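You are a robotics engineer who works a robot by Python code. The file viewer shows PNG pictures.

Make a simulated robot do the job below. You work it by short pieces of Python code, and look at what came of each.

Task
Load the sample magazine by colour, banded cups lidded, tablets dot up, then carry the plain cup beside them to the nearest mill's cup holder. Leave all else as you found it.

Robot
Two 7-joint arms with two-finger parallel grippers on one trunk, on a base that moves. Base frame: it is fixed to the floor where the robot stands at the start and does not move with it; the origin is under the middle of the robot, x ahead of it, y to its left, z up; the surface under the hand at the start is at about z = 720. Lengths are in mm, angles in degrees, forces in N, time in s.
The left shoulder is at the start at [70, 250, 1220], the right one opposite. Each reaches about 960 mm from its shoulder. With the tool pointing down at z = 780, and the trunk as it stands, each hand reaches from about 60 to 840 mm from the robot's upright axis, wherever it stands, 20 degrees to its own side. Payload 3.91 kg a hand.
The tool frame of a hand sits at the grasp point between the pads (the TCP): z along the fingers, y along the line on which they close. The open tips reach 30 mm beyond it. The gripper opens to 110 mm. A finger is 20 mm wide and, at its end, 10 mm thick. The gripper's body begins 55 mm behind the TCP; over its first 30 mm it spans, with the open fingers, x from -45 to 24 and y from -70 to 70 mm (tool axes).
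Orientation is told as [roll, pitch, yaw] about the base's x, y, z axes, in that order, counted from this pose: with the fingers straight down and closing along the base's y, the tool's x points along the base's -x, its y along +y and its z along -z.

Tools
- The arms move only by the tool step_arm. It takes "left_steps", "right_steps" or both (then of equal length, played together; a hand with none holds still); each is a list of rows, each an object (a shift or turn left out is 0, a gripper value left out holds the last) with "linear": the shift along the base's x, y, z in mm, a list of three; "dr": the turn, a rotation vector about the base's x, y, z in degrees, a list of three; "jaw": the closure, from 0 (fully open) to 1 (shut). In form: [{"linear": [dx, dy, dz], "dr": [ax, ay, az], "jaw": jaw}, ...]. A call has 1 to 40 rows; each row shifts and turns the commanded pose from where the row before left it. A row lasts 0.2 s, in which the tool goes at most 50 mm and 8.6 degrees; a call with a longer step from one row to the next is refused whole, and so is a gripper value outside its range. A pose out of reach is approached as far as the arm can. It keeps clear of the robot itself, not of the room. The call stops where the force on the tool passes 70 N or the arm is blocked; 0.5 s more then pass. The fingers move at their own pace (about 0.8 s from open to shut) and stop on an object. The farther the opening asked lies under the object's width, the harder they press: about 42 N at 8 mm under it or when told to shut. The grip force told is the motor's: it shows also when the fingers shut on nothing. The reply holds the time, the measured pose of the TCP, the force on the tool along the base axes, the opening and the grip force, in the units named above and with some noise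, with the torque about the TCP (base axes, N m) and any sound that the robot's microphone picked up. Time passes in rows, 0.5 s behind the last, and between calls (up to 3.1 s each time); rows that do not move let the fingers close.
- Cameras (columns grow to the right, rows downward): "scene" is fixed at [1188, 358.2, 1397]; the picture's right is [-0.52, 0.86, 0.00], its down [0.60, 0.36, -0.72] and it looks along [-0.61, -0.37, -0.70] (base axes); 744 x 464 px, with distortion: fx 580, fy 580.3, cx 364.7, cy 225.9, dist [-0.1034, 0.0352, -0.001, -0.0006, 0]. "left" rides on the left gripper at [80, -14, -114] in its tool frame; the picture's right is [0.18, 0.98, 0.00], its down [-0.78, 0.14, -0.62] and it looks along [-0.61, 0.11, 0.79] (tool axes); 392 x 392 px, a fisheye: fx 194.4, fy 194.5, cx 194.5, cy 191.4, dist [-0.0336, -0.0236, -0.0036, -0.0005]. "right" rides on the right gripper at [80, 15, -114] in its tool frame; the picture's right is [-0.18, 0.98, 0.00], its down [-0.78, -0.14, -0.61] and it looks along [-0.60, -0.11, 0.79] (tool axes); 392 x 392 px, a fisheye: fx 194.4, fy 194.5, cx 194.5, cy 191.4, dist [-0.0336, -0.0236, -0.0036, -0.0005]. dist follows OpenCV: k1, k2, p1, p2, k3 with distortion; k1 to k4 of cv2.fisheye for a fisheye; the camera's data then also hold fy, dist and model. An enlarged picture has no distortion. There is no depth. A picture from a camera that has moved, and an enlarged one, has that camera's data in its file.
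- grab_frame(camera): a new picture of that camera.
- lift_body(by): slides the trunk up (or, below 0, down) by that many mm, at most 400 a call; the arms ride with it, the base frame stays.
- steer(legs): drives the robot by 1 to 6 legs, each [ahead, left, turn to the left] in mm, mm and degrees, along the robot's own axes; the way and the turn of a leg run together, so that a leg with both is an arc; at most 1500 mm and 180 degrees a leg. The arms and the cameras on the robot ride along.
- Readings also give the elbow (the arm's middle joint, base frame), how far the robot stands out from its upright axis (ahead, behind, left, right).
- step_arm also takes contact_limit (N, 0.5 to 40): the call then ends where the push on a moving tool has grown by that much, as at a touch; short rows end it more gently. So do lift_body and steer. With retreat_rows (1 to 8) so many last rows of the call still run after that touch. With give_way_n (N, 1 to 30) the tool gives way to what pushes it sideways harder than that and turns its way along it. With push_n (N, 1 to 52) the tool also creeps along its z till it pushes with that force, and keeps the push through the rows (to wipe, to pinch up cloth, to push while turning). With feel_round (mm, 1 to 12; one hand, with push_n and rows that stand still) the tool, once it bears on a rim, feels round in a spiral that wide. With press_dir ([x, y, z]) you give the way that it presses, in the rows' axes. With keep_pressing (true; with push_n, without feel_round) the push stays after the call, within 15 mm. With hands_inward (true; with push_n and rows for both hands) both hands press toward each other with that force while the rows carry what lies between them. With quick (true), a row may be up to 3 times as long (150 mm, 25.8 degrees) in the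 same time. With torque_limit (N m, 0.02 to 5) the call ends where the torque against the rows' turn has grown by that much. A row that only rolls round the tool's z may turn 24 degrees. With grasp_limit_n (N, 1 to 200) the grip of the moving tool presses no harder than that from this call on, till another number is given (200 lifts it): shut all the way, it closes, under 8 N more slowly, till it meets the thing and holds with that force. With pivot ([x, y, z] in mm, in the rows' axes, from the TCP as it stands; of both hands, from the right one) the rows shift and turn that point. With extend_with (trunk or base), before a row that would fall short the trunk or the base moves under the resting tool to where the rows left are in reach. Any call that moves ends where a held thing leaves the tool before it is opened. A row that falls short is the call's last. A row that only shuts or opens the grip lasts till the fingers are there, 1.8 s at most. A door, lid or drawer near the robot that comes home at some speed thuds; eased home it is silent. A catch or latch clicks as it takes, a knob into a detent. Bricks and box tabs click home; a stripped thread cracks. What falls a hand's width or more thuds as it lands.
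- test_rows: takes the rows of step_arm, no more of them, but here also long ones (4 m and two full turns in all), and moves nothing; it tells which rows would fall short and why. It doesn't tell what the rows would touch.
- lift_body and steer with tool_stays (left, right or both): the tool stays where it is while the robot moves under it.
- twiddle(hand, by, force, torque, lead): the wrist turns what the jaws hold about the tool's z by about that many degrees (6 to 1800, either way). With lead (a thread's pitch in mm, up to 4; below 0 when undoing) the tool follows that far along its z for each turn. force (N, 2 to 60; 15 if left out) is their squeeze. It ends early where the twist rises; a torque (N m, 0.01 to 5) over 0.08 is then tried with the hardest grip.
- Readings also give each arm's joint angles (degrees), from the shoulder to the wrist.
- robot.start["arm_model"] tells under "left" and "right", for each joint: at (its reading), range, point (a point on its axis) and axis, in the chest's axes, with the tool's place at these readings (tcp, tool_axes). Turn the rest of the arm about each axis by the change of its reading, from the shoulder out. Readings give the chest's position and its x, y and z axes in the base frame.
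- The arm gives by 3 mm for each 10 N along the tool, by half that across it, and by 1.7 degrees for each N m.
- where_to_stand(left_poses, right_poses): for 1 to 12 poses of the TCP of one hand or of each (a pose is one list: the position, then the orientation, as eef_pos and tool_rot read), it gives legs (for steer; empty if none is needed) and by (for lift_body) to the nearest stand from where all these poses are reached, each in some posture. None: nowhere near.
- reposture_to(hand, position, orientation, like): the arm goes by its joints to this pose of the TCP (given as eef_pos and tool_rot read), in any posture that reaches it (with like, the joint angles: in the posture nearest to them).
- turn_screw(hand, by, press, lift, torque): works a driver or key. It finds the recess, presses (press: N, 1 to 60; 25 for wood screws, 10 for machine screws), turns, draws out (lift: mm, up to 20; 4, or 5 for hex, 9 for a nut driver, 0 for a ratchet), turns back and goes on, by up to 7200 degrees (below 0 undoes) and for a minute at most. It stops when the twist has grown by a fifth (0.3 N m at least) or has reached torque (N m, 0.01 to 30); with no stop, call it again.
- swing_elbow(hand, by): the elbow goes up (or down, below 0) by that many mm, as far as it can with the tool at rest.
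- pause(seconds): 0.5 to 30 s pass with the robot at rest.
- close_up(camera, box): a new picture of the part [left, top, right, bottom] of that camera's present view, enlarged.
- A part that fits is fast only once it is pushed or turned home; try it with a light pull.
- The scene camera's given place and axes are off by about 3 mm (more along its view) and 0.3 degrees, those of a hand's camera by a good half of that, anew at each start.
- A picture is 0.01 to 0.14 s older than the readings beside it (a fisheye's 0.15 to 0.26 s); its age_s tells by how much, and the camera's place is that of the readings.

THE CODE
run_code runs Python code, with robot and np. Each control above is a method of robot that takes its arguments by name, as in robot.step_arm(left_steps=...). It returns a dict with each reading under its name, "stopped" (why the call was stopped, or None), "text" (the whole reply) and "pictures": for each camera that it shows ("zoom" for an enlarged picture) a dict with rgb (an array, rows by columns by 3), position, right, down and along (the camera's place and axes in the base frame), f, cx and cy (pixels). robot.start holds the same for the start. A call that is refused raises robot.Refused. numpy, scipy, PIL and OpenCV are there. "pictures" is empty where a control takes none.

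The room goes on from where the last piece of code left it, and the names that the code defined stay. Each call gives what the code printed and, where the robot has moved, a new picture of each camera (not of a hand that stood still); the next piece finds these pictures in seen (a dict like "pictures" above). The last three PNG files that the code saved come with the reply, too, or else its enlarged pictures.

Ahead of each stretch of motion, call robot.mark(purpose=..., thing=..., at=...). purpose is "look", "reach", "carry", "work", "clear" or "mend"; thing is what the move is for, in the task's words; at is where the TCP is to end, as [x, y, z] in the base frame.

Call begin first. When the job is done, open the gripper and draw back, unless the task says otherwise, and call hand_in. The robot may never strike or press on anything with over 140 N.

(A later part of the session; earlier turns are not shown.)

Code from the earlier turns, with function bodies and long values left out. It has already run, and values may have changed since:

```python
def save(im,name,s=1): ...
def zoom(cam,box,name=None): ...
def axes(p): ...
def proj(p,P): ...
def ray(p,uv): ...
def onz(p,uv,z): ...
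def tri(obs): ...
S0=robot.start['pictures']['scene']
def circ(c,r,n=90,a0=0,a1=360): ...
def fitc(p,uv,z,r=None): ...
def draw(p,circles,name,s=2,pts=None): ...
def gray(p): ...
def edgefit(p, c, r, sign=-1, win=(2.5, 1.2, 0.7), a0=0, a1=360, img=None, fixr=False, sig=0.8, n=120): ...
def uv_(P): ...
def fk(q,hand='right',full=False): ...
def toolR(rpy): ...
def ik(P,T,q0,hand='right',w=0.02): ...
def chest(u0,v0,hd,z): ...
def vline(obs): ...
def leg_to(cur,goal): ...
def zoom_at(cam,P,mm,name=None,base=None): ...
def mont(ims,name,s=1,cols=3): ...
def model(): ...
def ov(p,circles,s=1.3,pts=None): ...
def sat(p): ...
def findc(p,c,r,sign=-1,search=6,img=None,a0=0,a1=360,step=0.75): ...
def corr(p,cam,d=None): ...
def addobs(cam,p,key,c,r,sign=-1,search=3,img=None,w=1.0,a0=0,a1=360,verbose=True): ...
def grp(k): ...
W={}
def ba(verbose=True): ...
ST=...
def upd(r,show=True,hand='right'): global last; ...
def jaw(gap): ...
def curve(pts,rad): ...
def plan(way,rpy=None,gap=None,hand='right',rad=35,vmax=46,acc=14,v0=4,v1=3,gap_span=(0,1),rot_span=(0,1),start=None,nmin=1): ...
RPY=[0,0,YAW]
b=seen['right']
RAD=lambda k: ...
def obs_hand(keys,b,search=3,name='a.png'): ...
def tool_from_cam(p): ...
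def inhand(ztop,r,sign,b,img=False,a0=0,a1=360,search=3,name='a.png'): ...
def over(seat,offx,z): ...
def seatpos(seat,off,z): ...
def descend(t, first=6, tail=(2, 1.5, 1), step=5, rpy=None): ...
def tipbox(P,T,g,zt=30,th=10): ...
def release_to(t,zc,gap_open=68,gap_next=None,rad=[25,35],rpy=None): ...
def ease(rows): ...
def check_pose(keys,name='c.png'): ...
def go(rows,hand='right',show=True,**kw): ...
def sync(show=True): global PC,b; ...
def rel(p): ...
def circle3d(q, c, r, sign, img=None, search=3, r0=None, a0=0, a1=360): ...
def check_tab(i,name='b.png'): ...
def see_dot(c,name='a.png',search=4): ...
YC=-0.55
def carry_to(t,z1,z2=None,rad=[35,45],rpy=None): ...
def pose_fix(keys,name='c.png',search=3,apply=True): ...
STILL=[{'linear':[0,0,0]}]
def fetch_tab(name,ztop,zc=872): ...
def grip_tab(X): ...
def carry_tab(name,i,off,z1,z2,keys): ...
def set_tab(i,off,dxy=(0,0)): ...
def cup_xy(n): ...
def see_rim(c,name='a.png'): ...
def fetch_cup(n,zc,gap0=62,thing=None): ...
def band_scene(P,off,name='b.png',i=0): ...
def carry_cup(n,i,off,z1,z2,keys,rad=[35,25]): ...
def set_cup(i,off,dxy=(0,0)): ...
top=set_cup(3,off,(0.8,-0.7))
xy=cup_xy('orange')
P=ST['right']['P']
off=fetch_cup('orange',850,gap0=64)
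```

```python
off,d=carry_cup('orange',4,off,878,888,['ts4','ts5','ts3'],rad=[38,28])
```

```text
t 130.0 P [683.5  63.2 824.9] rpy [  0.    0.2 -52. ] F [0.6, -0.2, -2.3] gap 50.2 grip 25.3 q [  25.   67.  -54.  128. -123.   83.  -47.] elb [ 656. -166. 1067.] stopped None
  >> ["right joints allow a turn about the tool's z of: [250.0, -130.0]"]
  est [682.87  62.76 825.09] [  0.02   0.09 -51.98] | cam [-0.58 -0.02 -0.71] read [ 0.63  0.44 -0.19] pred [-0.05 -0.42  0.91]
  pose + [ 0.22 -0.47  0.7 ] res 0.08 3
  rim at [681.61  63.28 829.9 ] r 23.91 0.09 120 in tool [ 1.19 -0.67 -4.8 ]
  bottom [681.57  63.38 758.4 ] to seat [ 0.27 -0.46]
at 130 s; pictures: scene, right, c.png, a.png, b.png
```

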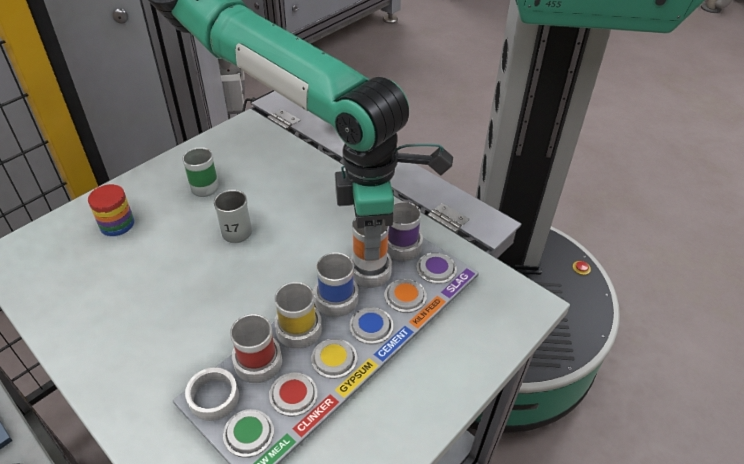

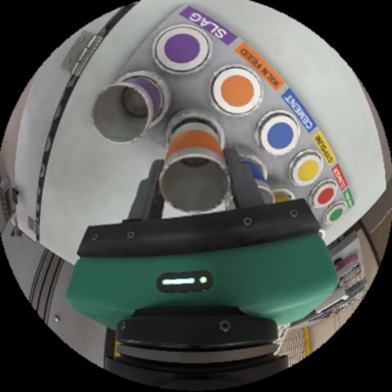

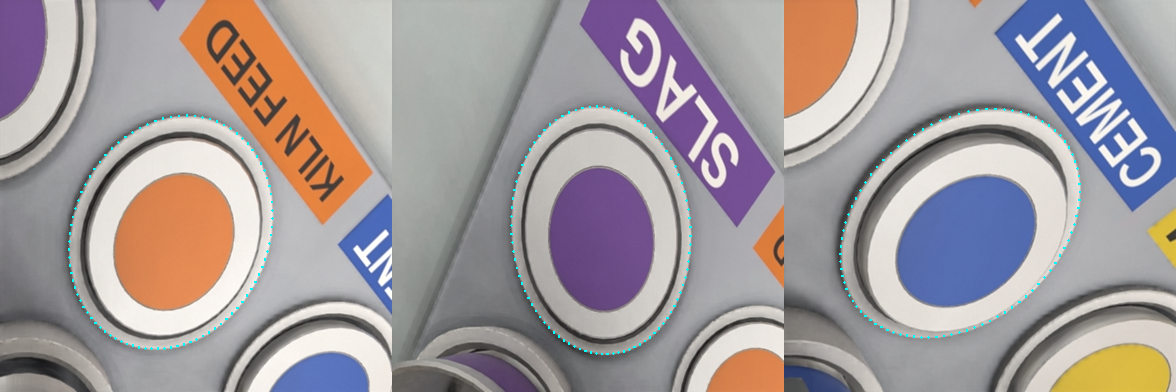

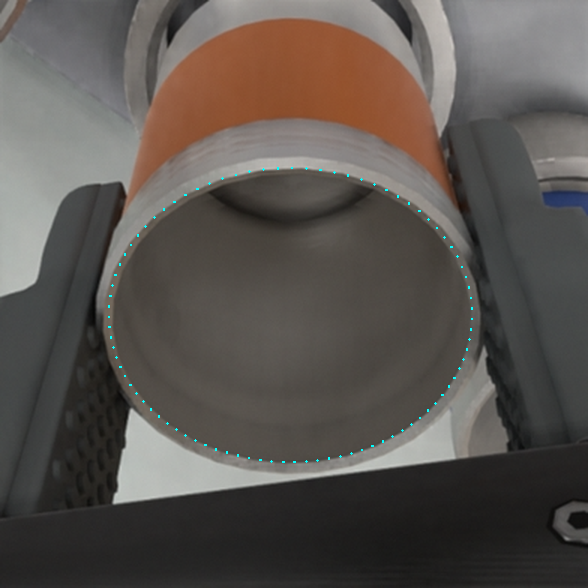

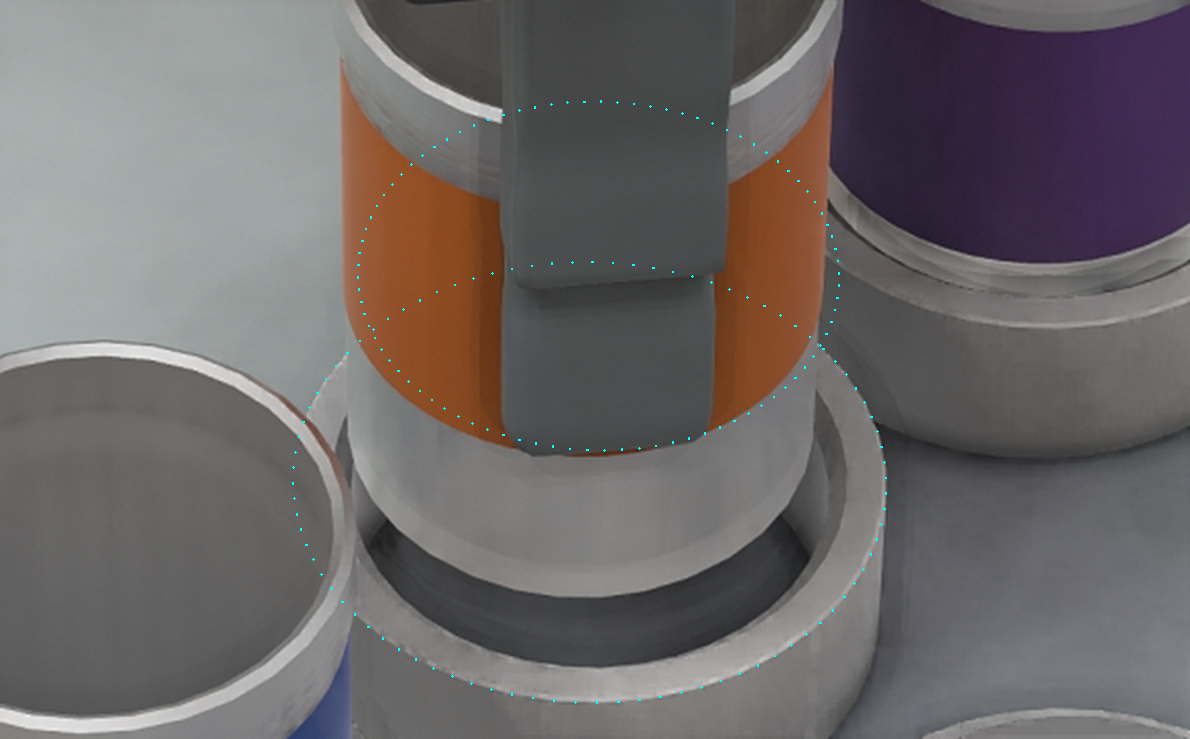

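```python
top=set_cup(4,off,(0.6,-0.9))
assert top<803.3
xy=cup_xy('green'); P=ST['right']['P']
print(robot.test_rows(right_steps=plan([[P[0],P[1],850],[*xy,850],[*xy,785],[*xy,880]],RPY))['text'])
off=fetch_cup('green',850,gap0=64)
```

```text
t 131.9 P [682.8  64.7 798.4] rpy [  0.    0.2 -52. ] F [0.0, 0.1, -0.9] gap 50.2 grip 25.1 q [  24.   65.  -56.  125. -126.   81.  -47.] elb [ 654. -161. 1056.] stopped None
  >> ["right joints allow a turn about the tool's z of: [260.0, -130.0]"]
  est [682.98  63.96 796.74] [  0.03   0.11 -52.  ] | cam [ 0.66 -0.07 -0.71] read [-0.18  0.74  1.66] pred [-0.48 -0.67 -0.95]
  cup top at 801.55
every row is in reach
t 137.1 P [ 658.8 -298.2  782.7] rpy [ -0.2  -0.1 -52. ] F [0.1, -0.7, 0.2] gap 51.1 grip 25.7 q [  9. 107. -76. 111. -96.  22. -92.] elb [ 599. -244. 1318.] stopped None
  >> ["right joints allow a turn about the tool's z of: [260.0, -80.0]"]
  est [ 659.49 -298.77  783.32] [ -0.09  -0.06 -51.99] | cam [ 0.74 -1.26 -1.07] read [-0.69  0.57 -0.62] pred [-0.05  0.69  1.68]
  rim at [ 658.88 -298.93  790.3 ] r 23.92 0.11 118 in tool [ 0.24 -0.6  -6.98]
at 137 s; pictures: scene, right, a.png
```

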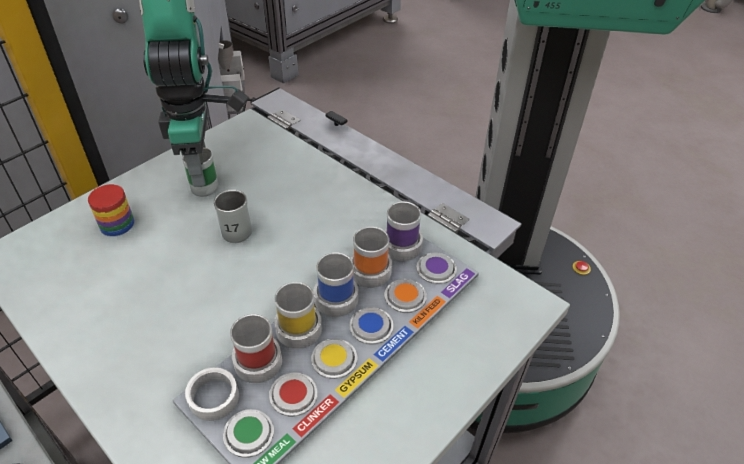

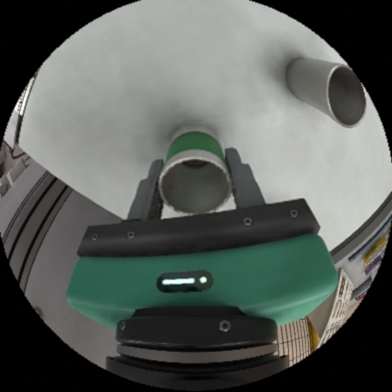

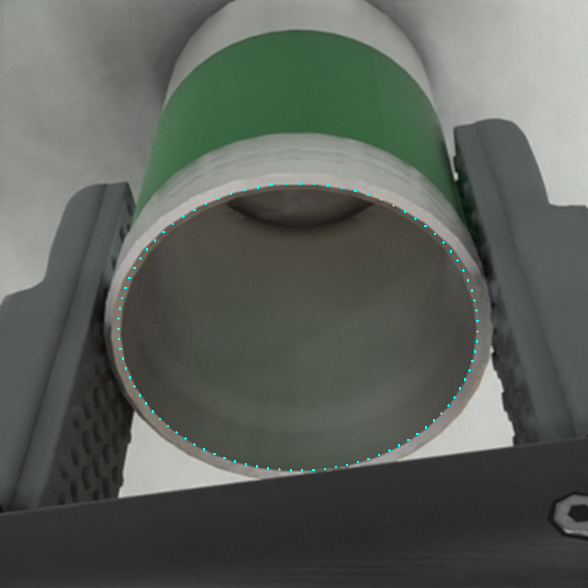

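```python
off,d=carry_cup('green',0,off,878,885,['ts0','ts1','ts2'],rad=[45,28])
```

```text
t 141.0 P [972.7   4.  825.4] rpy [  0.2   0.  -52. ] F [-1.0, 0.1, -2.5] gap 51.1 grip 25.5 q [  40.   52.  -40.   77. -119.   88.  -90.] elb [ 697.  -66. 1032.] stopped None
  >> ["right joints allow a turn about the tool's z of: [280.0, -80.0]"]
  est [971.99   3.72 825.37] [  0.11   0.02 -52.02] | cam [-1.27  0.06 -0.67] read [0.71 0.28 0.03] pred [ 0.56 -0.34  0.63]
  pose + [ 1.14 -0.35  1.06] res 0.08 3
  rim at [971.47   3.57 832.35] r 23.84 0.09 114 in tool [ 0.21 -0.49 -6.98]
  bottom [971.57   3.68 760.85] to seat [ 0.37 -0.48]
at 141 s; pictures: scene, right, c.png, a.png, b.png
```

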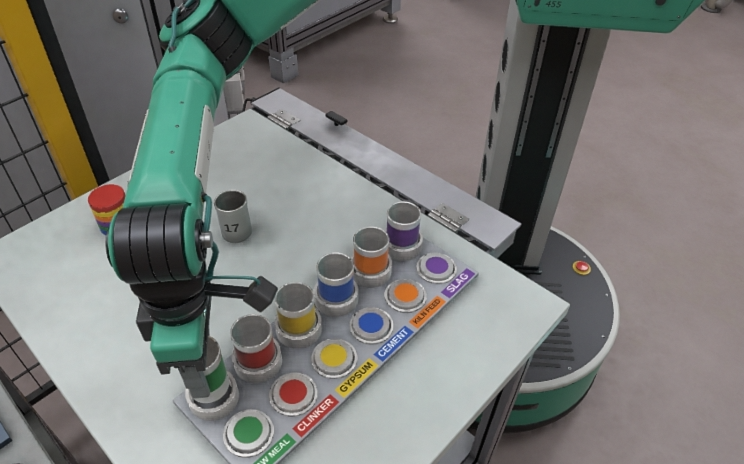

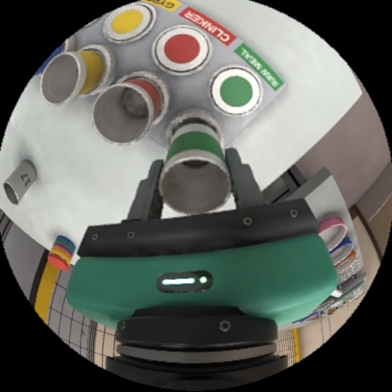

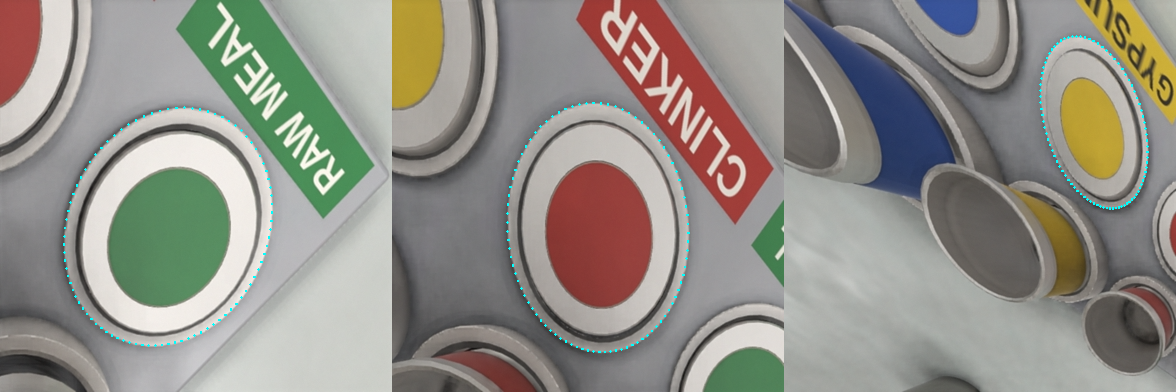

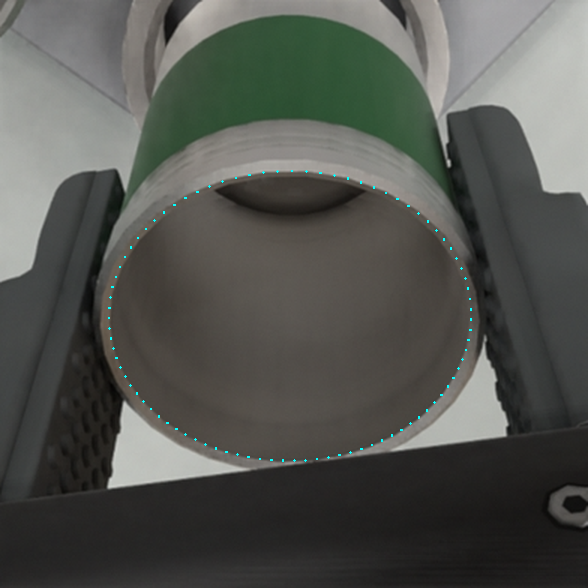

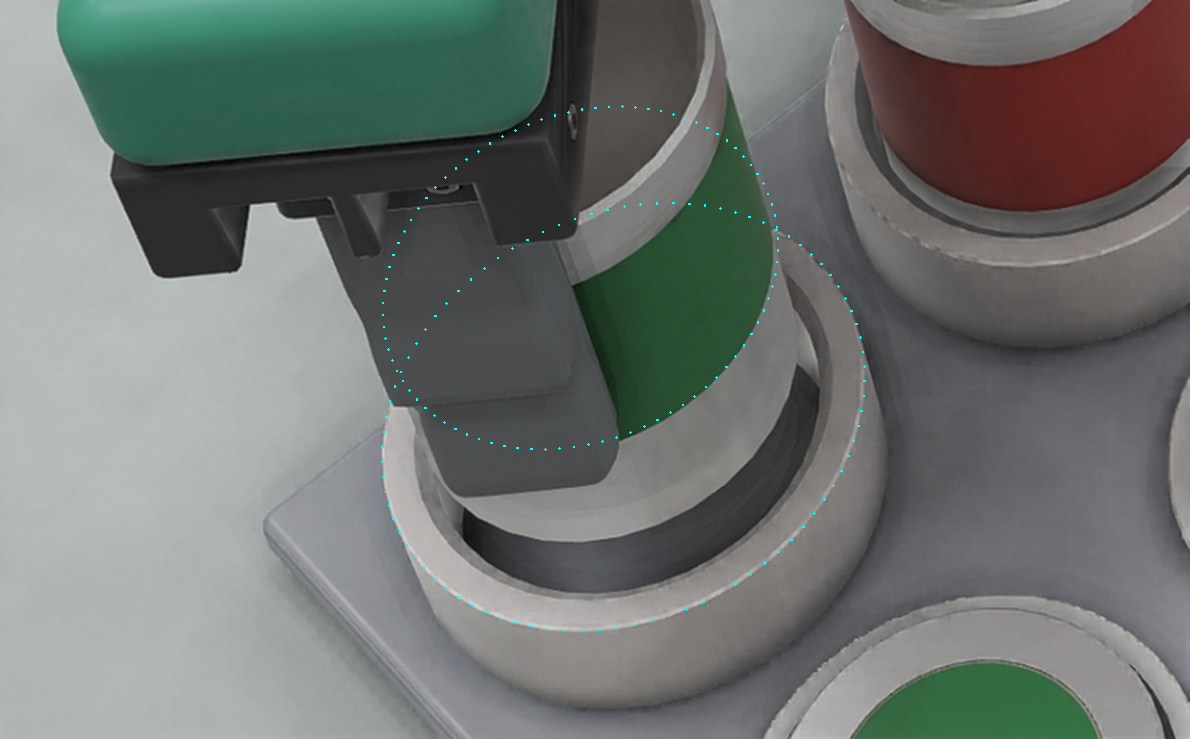

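```python
top=set_cup(0,off,(0.6,-0.2))
assert top<803.3
STK=np.array([808.7,-364.0])
def to_lid(name,ztop,zc=852,gap0=64):
    t=seatpos(STK,[0,YC],ztop+41); P=ST['right']['P']
    robot.mark(purpose='reach',thing=name+' lid',at=[float(t[0]),float(t[1]),float(ztop+23)])
    rows=[{'jaw':jaw(gap0)}]+ease(plan([[P[0],P[1],zc],[t[0],t[1],max(t[2]+12,zc-8)],t],RPY,rad=[20,30],gap=78,gap_span=(0.35,1),acc=12))+STILL
    go(rows); sync()
to_lid('red',783.6)
z=zoom_at('right',[*STK,775],42,base=b); zz=zoom_at('scene',[*STK,752],55,base=S0)
ov(rel(z),[([*STK,783.6],29.2)],2).save('a.png')
ov(corr(zz,'scene'),[([*STK,783.6-10.87*k],29.2) for k in (1,2,3,4,5,6)],2).save('b.png')
```

```text
t 143.1 P [971.6   3.9 793.5] rpy [  0.2  -0.1 -52. ] F [0.7, -1.0, -0.6] gap 51.1 grip 24.7 q [  38.   51.  -42.   74. -120.   85.  -91.] elb [ 691.  -62. 1021.] stopped None
  >> ["right joints allow a turn about the tool's z of: [280.0, -80.0]"]
  est [971.47   3.75 793.67] [  0.11  -0.03 -52.  ] | cam [-0.5   0.06  0.22] read [ 0.13  0.15 -0.17] pred [ 0.37 -0.21 -0.05]
  cup top at 800.65
t 147.1 P [ 810.9 -362.9  824.5] rpy [ -0.3  -0.1 -51.9] F [0.5, 0.8, 0.4] gap 77.8 grip 0.1 q [   5.  102.  -56.   85.  -67.   42. -124.] elb [ 616. -241. 1284.] stopped None
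  >> ["right joints allow a turn about the tool's z of: [360.0, -50.0]"]
  est [ 809.7  -363.49  824.38] [ -0.12  -0.03 -51.99] | cam [-0.63 -0.42 -0.33] read [1.2  0.59 0.12] pred [-0.57 -0.17  0.22]
at 147 s; pictures: scene, right, a.png, b.png
```

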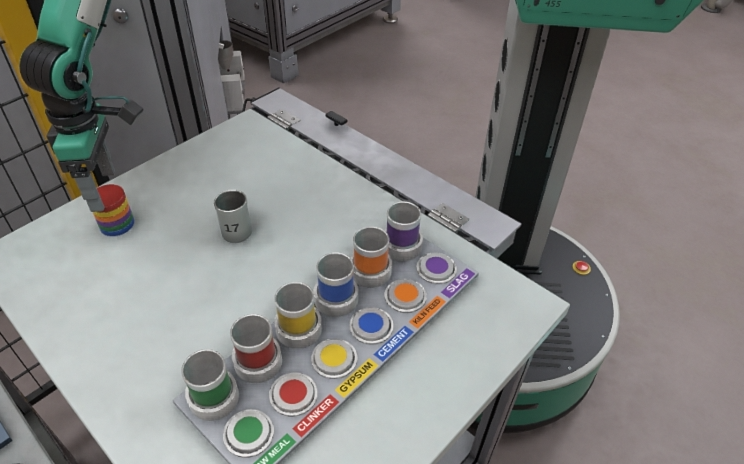

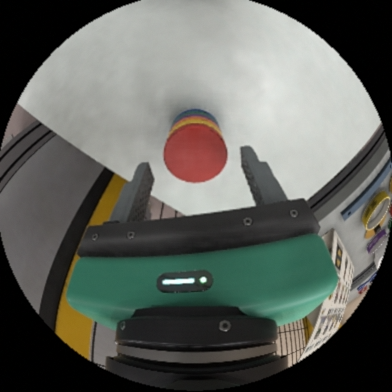

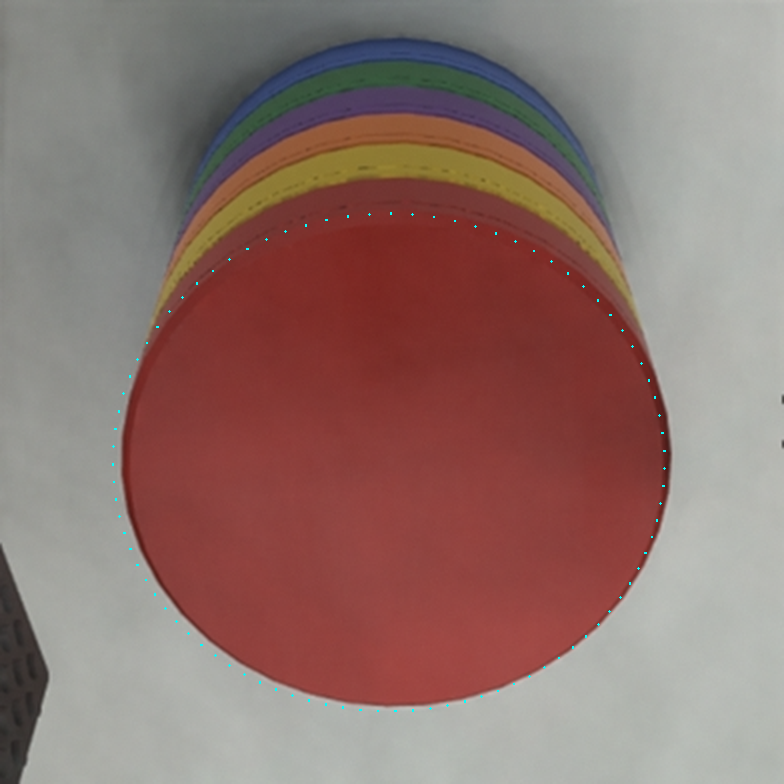

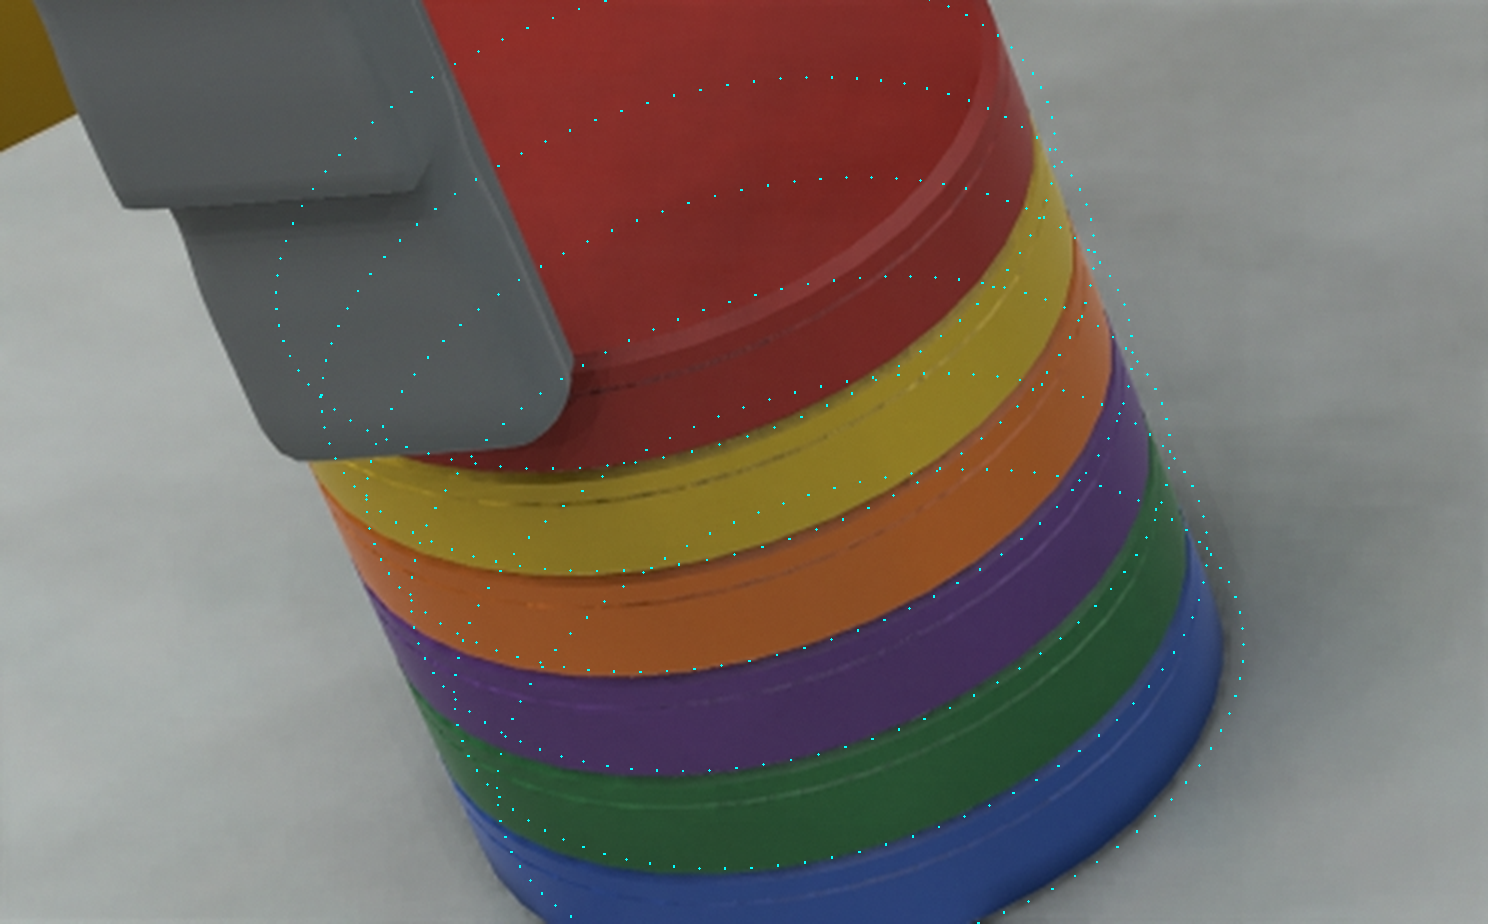

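```python
RIM={}
for i in range(6):
    c=np.r_[W['cs%d'%i][:2],801.9]; zz=zoom_at('scene',c,42,base=S0); q=corr(zz,'scene')
    cc,rr,e,n=findc(q,c,23.85,+1,2.25); RIM[i]=cc; print(i,cc-c,rr,e,n)
def see_lid(c,name='a.png',search=3):
    z=zoom_at('right',c,42,base=b); q=rel(z); c=np.array(c,float)-[0,0,1]
    cc,rr,e,n=findc(q,c,29,-1,search,sat(z),a0=-52-100,a1=-52+100)
    c2,_,e2,n2=edgefit(q,cc,29,-1,win=(1,),img=sat(z),a0=-52-100,a1=-52+100,fixr=True)
    ov(q,[(c2,29),(c2-[0,0,9.9],29)],1.5).save(name); X=c2+[0,0,1]
    o=toolR(ST['right']['rpy']).T@(X-ST['right']['P']); print('  lid at',X,'free r',rr,cc[:2]-c2[:2],'e',e,e2,n,'in tool',o); return X,o
X,o=see_lid([*STK,783.6])
def grip_lid(X,depth=7):
    t=seatpos(X,[0,YC],X[2]+30-depth)
    go(descend(t,first=4,tail=(2,1),step=5)+[{'jaw':1.0}],grasp_limit_n=20); sync()
    X2,off=see_lid(X); zoom_at('scene',X-[0,0,8],45,'b.png',base=S0); return off
off=grip_lid(X)
```

```text
0 [-0.14  0.92  0.  ] 23.97 0.12 120
1 [0.08 0.11 0.  ] 23.93 0.1 120
2 [ 0.38 -0.39  0.  ] 23.95 0.09 120
3 [-0.32  0.34  0.  ] 23.95 0.1 120
4 [0.84 0.54 0.  ] 23.87 0.1 120
5 [ 0.14 -0.36  0.  ] 23.82 0.07 120
  lid at [ 809.51 -363.79  783.6 ] free r 29.17 [-0.14  0.17] e 0.0 0.06 120 in tool [-0.1  -0.25 40.79]
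t 150.0 P [ 808.6 -362.8  808.5] rpy [ -0.3  -0.2 -51.9] F [0.0, -0.2, 0.4] gap 57.7 grip 20.0 q [   5.  100.  -56.   84.  -69.   42. -123.] elb [ 617. -241. 1268.] stopped None
  >> ["right joints allow a turn about the tool's z of: [360.0, -50.0]"]
  est [ 809.27 -363.25  807.29] [ -0.12  -0.11 -51.97] | cam [ 0.   -0.25 -0.52] read [-0.67  0.45  1.21] pred [ 0.67 -0.2  -0.69]
  lid at [ 808.99 -364.15  783.6 ] free r 29.04 [-0.03  0.04] e 0.04 0.04 120 in tool [-0.49 -0.73 23.69]
at 150 s; pictures: scene, right, a.png, b.png
```

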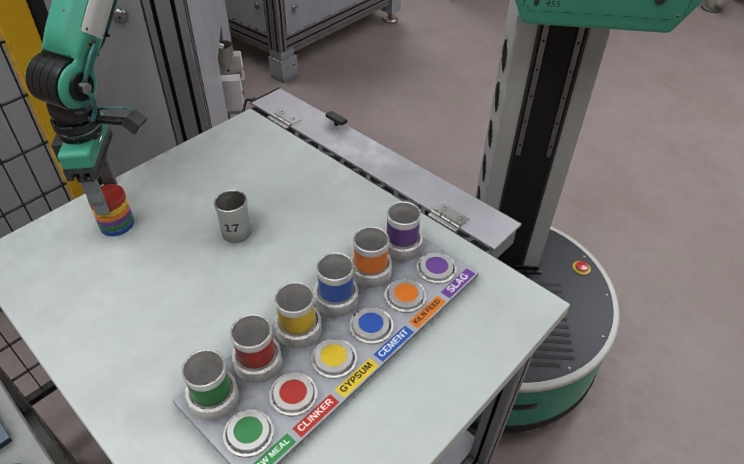

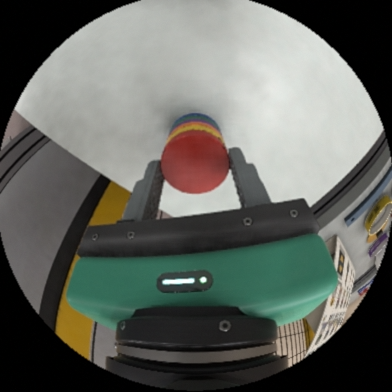

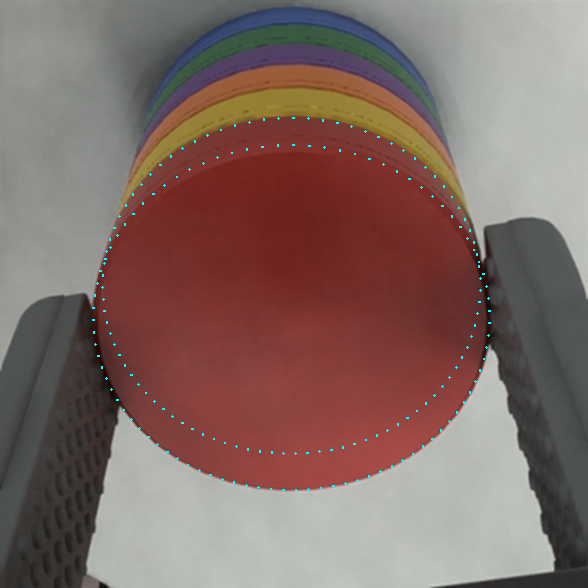

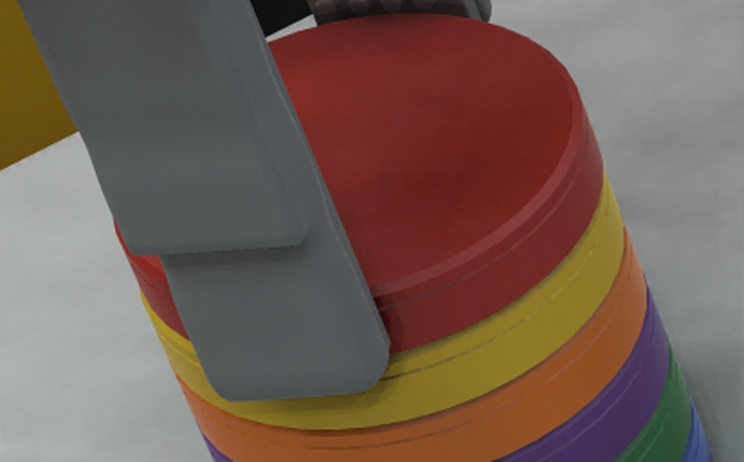

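```python
def carry_lid(name,i,off,z1,keys,z2=868):
    t=seatpos(RIM[i],off,801.9+10.9+off[2]+7)
    robot.mark(purpose='carry',thing=name+' lid',at=[float(t[0]),float(t[1]),float(t[2]-15)])
    go(carry_to(t,z1,z2,rad=[30,24])+STILL); sync()
    d=pose_fix(keys,apply=False)
    X,o=see_lid(ST['right']['P']+toolR(ST['right']['rpy'])@off); print('  to rim',RIM[i][:2]-X[:2])
    zz=zoom_at('scene',RIM[i]+[0,0,5],48,base=S0); q=corr(zz,'scene')
    mont([ov(q,[(RIM[i]-[0,0,1],26),(Y-[0,0,10.9],29)],1.2) for Y in (X,X+d)],'b.png',cols=2)
    return o,d
off,d=carry_lid('red',1,off,848,['ts1','ts2','ts0'])
```

```text
t 153.3 P [899.1  18.4 844.6] rpy [  0.2   0.1 -52. ] F [-0.9, 0.0, 1.0] gap 57.7 grip 19.8 q [  32.   57.  -36.   94. -117.   91.  -80.] elb [ 676. -110. 1036.] stopped None
  >> ["right joints allow a turn about the tool's z of: [270.0, -90.0]"]
  est [899.12  18.88 843.94] [  0.12   0.06 -52.03] | cam [-0.6   0.35 -0.21] read [-0.02 -0.48  0.66] pred [ 0.62  0.13 -0.45]
  pose + [ 1.37 -0.4   1.42] res 0.08 3
  lid at [898.91  18.36 820.25] free r 28.98 [ 0.02 -0.02] e 0.05 0.06 120 in tool [-0.31 -0.53 23.69]
  to rim [ 0.56 -0.18]
at 153 s; pictures: scene, right, c.png, a.png, b.png
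```

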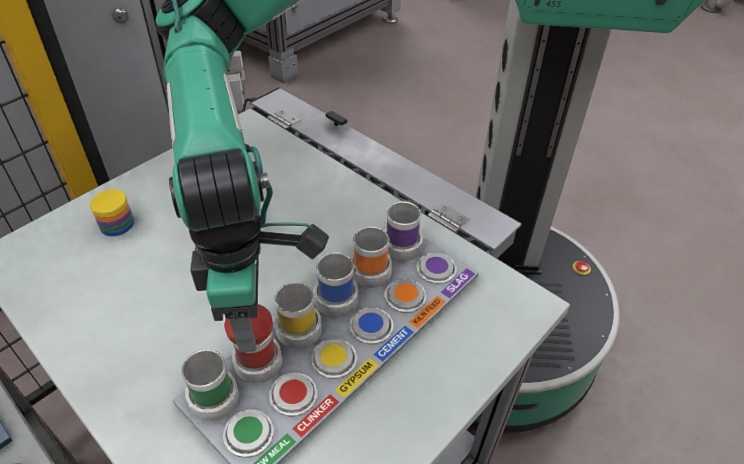

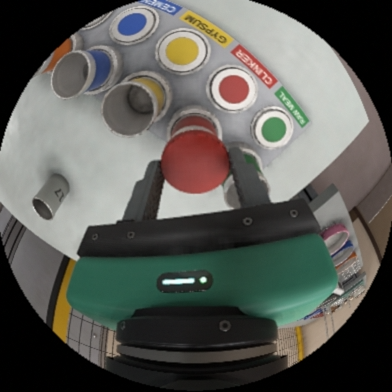

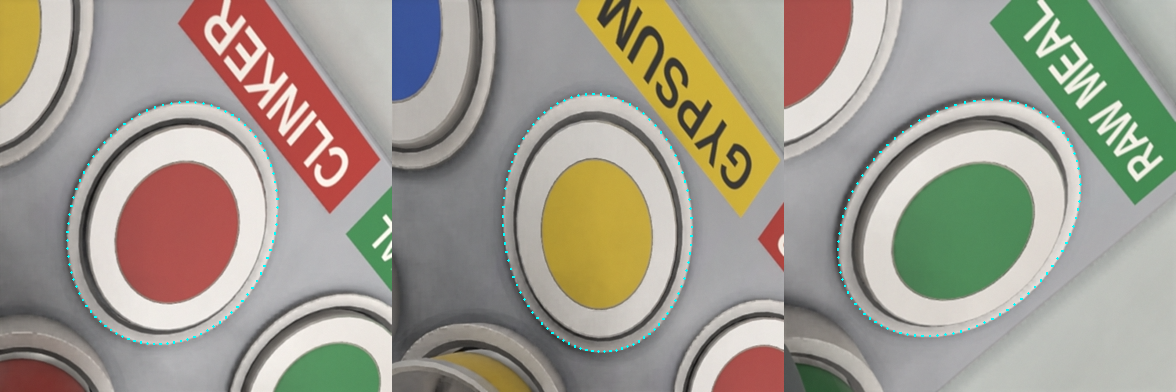

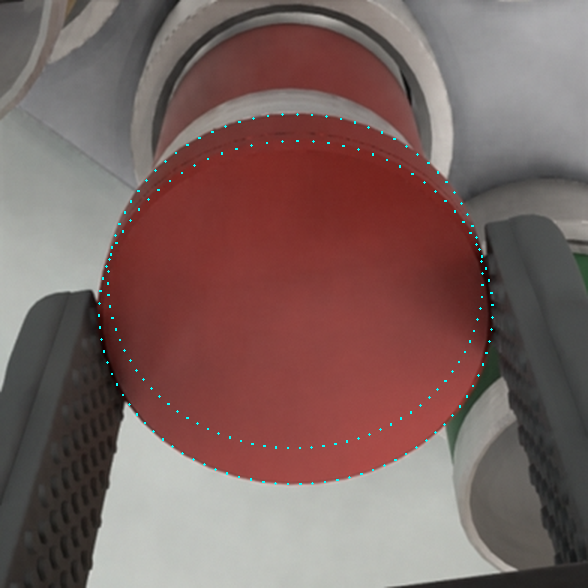

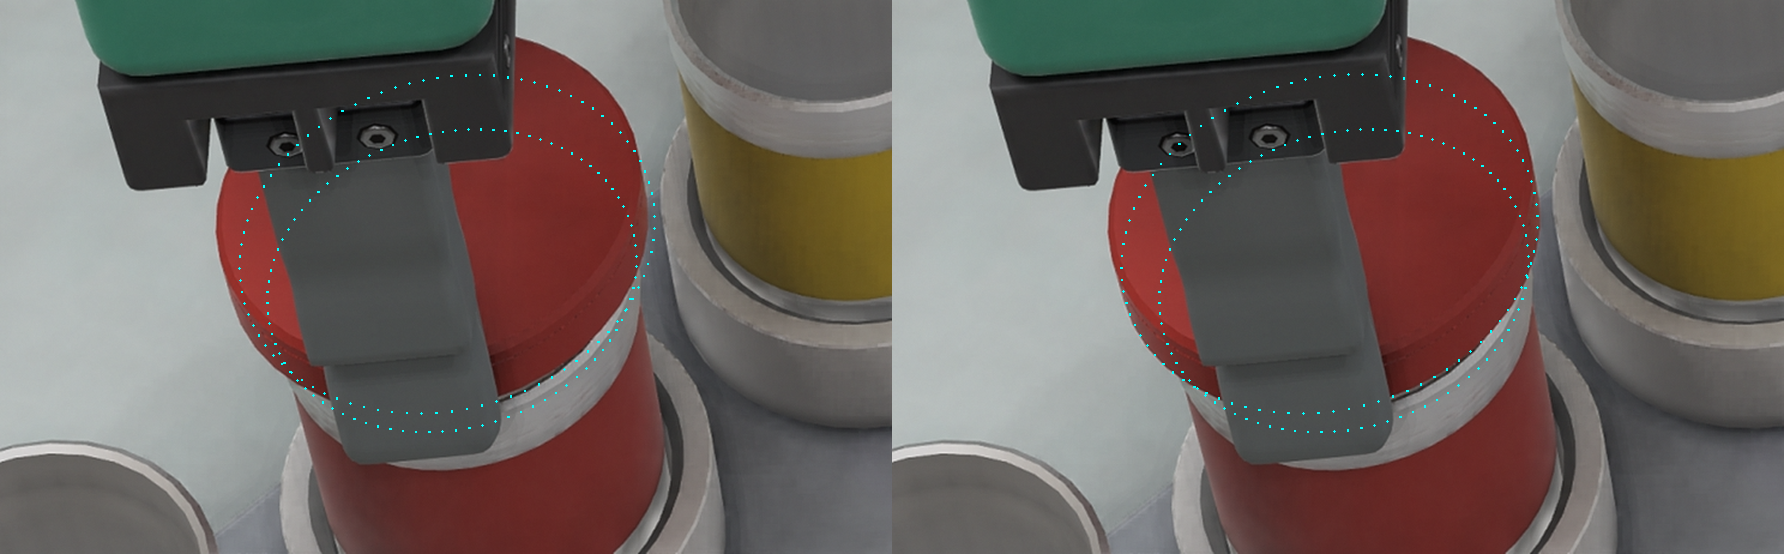

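```python
def set_lid(i,off,d,extra=3.0,lim=10):
    t=seatpos(RIM[i],off,804.9+off[2]-extra)-d
    r=go(descend(t,first=2,tail=(2,1.5,1.5,1,1),step=3.5),contact_limit=lim); sync()
    dd=pose_fix(['ts%d'%k for k in (i-1,i,i+1) if 0<=k<6],apply=False)
    X,o=see_lid(ST['right']['P']+toolR(ST['right']['rpy'])@off); print('  lid top',X+dd,'to rim',RIM[i][:2]-(X+dd)[:2])
    zz=zoom_at('scene',RIM[i],48,base=S0); ov(corr(zz,'scene'),[(np.r_[RIM[i][:2],794],29)],1.6).save('b.png')
    return X+dd,o
X,o=set_lid(1,off,d)
```

```text
t 155.5 P [900.3  18.8 827.2] rpy [  0.2   0.1 -52. ] F [-1.5, 1.1, 8.9] gap 57.7 grip 19.3 q [  31.   56.  -37.   93. -118.   90.  -80.] elb [ 674. -109. 1029.] stopped None
  >> ["right joints allow a turn about the tool's z of: [280.0, -90.0]", 'heard: snap']
  est [899.52  18.31 828.01] [  0.21   0.1  -52.05] | cam [-0.78 -0.49  0.81] read [ 0.78  0.49 -0.81] pred None
  pose + [ 0.31 -0.28  1.3 ] res 0.05 3
  lid at [899.23  17.9  804.31] free r 29.0 [0. 0.] e 0.05 0.05 120 in tool [-0.18 -0.57 23.69]
  lid top [899.54  17.62 805.61] to rim [-0.08  0.55]
at 156 s; pictures: scene, right, c.png, a.png, b.png
```

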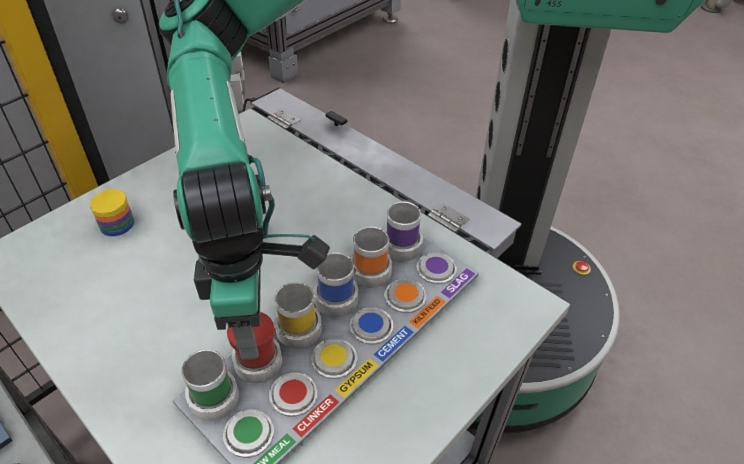

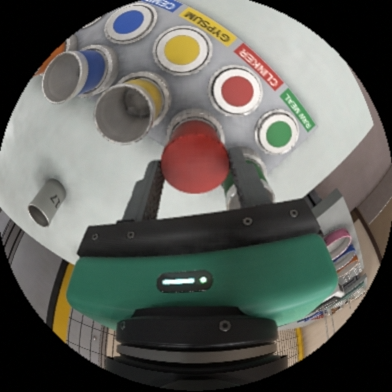

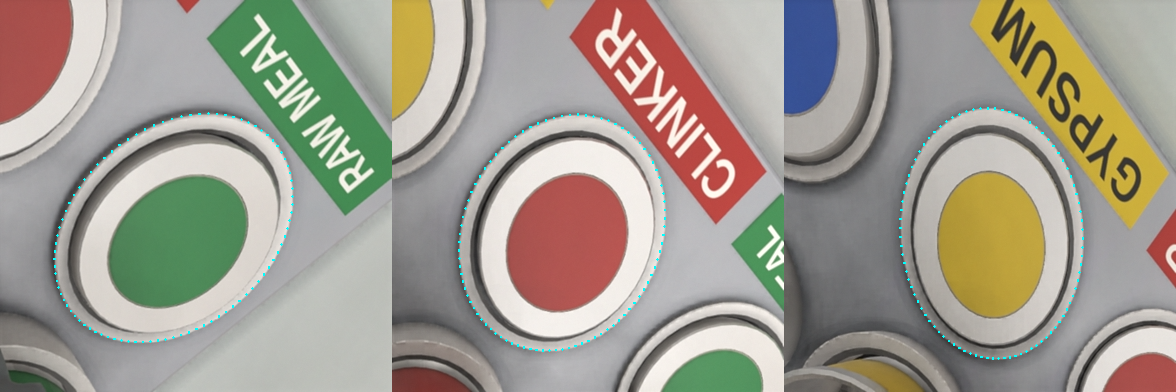

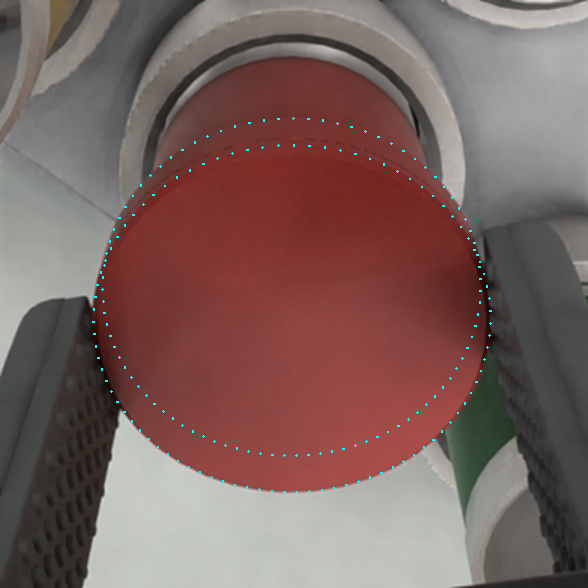

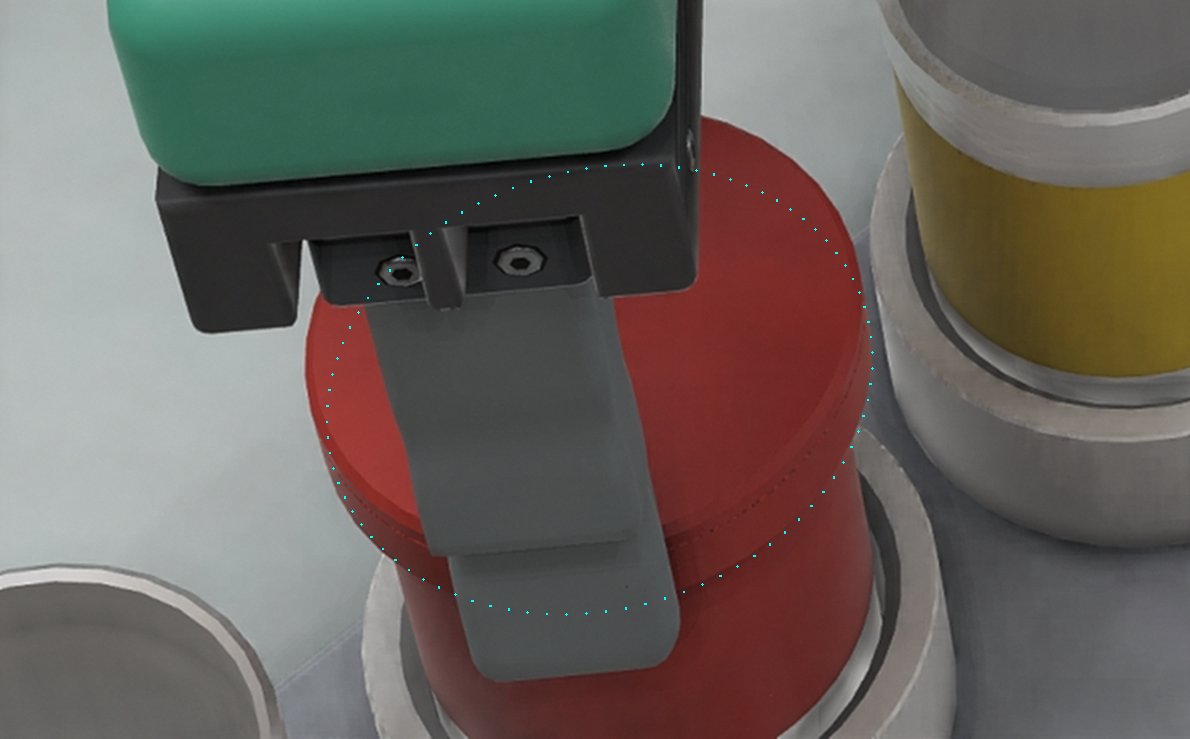

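```python
LH=10.87
def unload():
    ST['right']['P'][2]-=0.28*max(0,last['right_wrist_force'][2])
def next_lid(name,k):
    unload(); zt=783.6-LH*k
    to_lid(name,zt,zc=856,gap0=70)
    X,o=see_lid([*STK,zt])
    assert np.linalg.norm(X[:2]-STK)<4.5
    return grip_lid(X)
off=next_lid('yellow',1)
zoom_at('scene',RIM[1]-[0,0,20],60,'c.png',base=S0);
```

```text
t 160.2 P [ 808.5 -363.1  813. ] rpy [ -0.3  -0.2 -52. ] F [0.5, -0.1, 0.6] gap 77.6 grip 0.1 q [   3.  101.  -55.   84.  -67.   41. -123.] elb [ 617. -240. 1278.] stopped None
  >> ["right joints allow a turn about the tool's z of: [360.0, -50.0]"]
  est [ 808.54 -363.48  812.78] [ -0.14  -0.09 -52.03] | cam [-0.55 -0.21 -1.17] read [-0.04  0.38  0.22] pred [ 0.59 -0.18  0.95]
  lid at [ 808.85 -363.84  772.73] free r 29.03 [-0.02  0.03] e 0.0 0.03 120 in tool [-0.4   0.12 40.05]
t 163.2 P [ 811.  -363.7  796.1] rpy [  0.    0.1 -52.2] F [0.1, 0.3, 0.2] gap 57.7 grip 20.6 q [   2.   98.  -54.   82.  -68.   42. -124.] elb [ 620. -239. 1259.] stopped None
  >> ["right joints allow a turn about the tool's z of: [360.0, -50.0]"]
  est [ 810.15 -364.3   795.56] [ -0.04   0.04 -52.07] | cam [ 0.02 -1.41 -0.71] read [0.85 0.6  0.54] pred [-0.87  0.8   0.17]
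  lid at [ 808.83 -363.94  772.73] free r 29.14 [-0.09  0.14] e 0.05 0.07 120 in tool [ 1.08 -0.8  22.83]
at 163 s; pictures: scene, right, a.png, b.png, c.png
```

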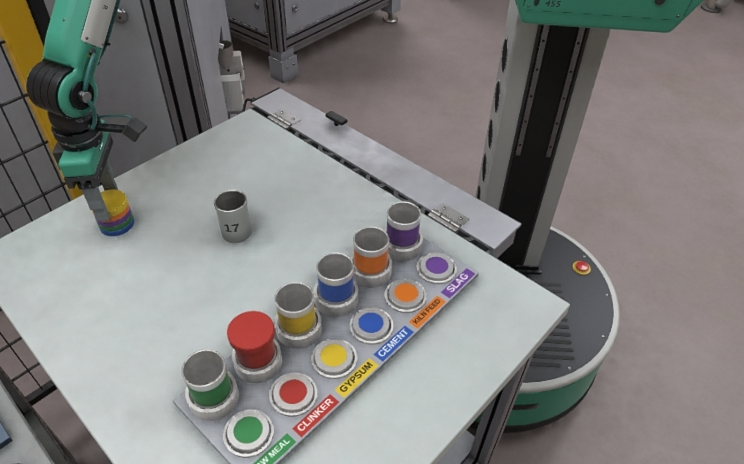

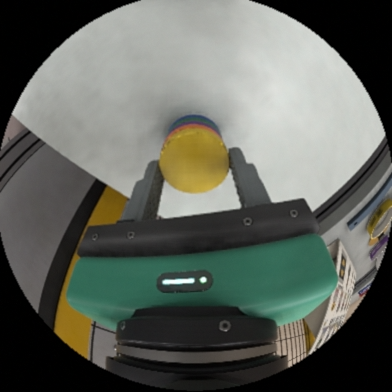

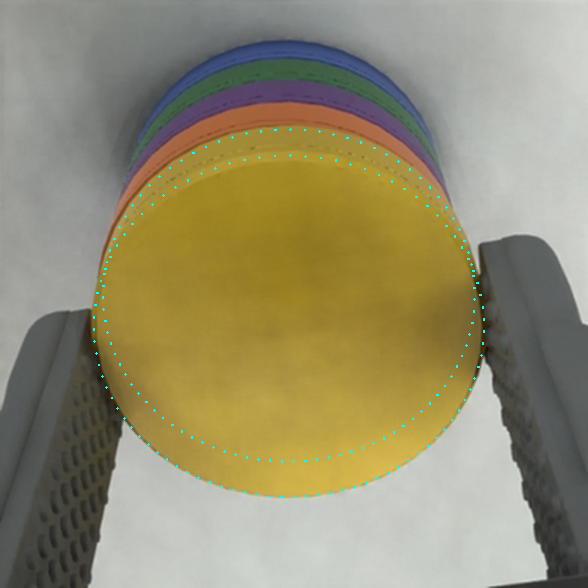

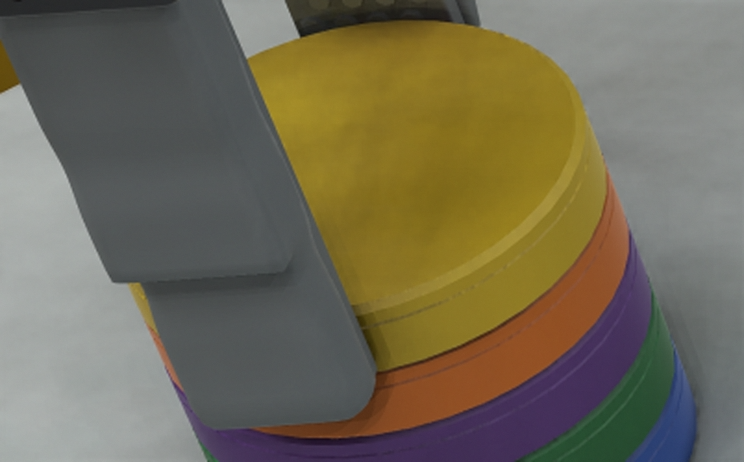

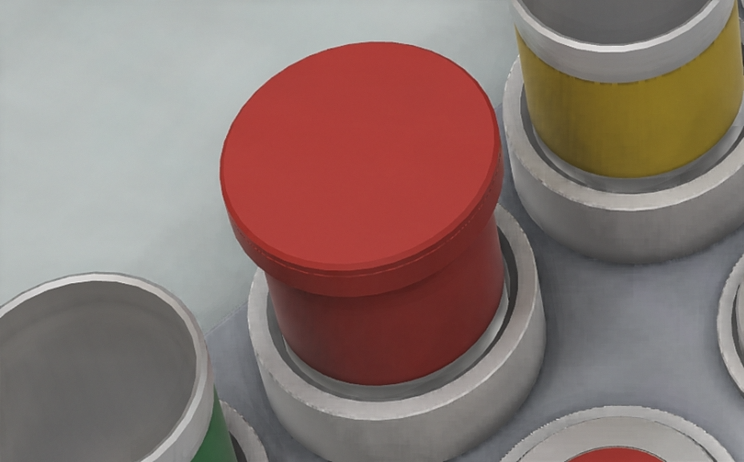

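```python
off=off+[0.3,0,-0.5]
off,d=carry_lid('yellow',2,off,842,['ts2','ts3','ts1'])
```

```text
t 166.7 P [827.2  33.4 843.5] rpy [  0.1   0.  -51.8] F [-1.0, 0.7, -0.7] gap 57.6 grip 20.1 q [  23.   60.  -34.  107. -118.   91.  -71.] elb [ 656. -138. 1035.] stopped None
  >> ["right joints allow a turn about the tool's z of: [260.0, -100.0]"]
  est [828.46  31.92 842.49] [  0.06  -0.01 -51.87] | cam [ 0.96 -1.64 -0.65] read [-1.26  1.48  1.01] pred [ 0.3   0.16 -0.36]
  pose + [0.21 0.   1.76] res 0.35 3
  lid at [827.12  32.69 820.16] free r 29.02 [-0.02  0.02] e 0.08 0.07 120 in tool [ 1.44 -0.6  22.33]
  to rim [ 0.16 -0.02]
at 167 s; pictures: scene, right, c.png, a.png, b.png
```

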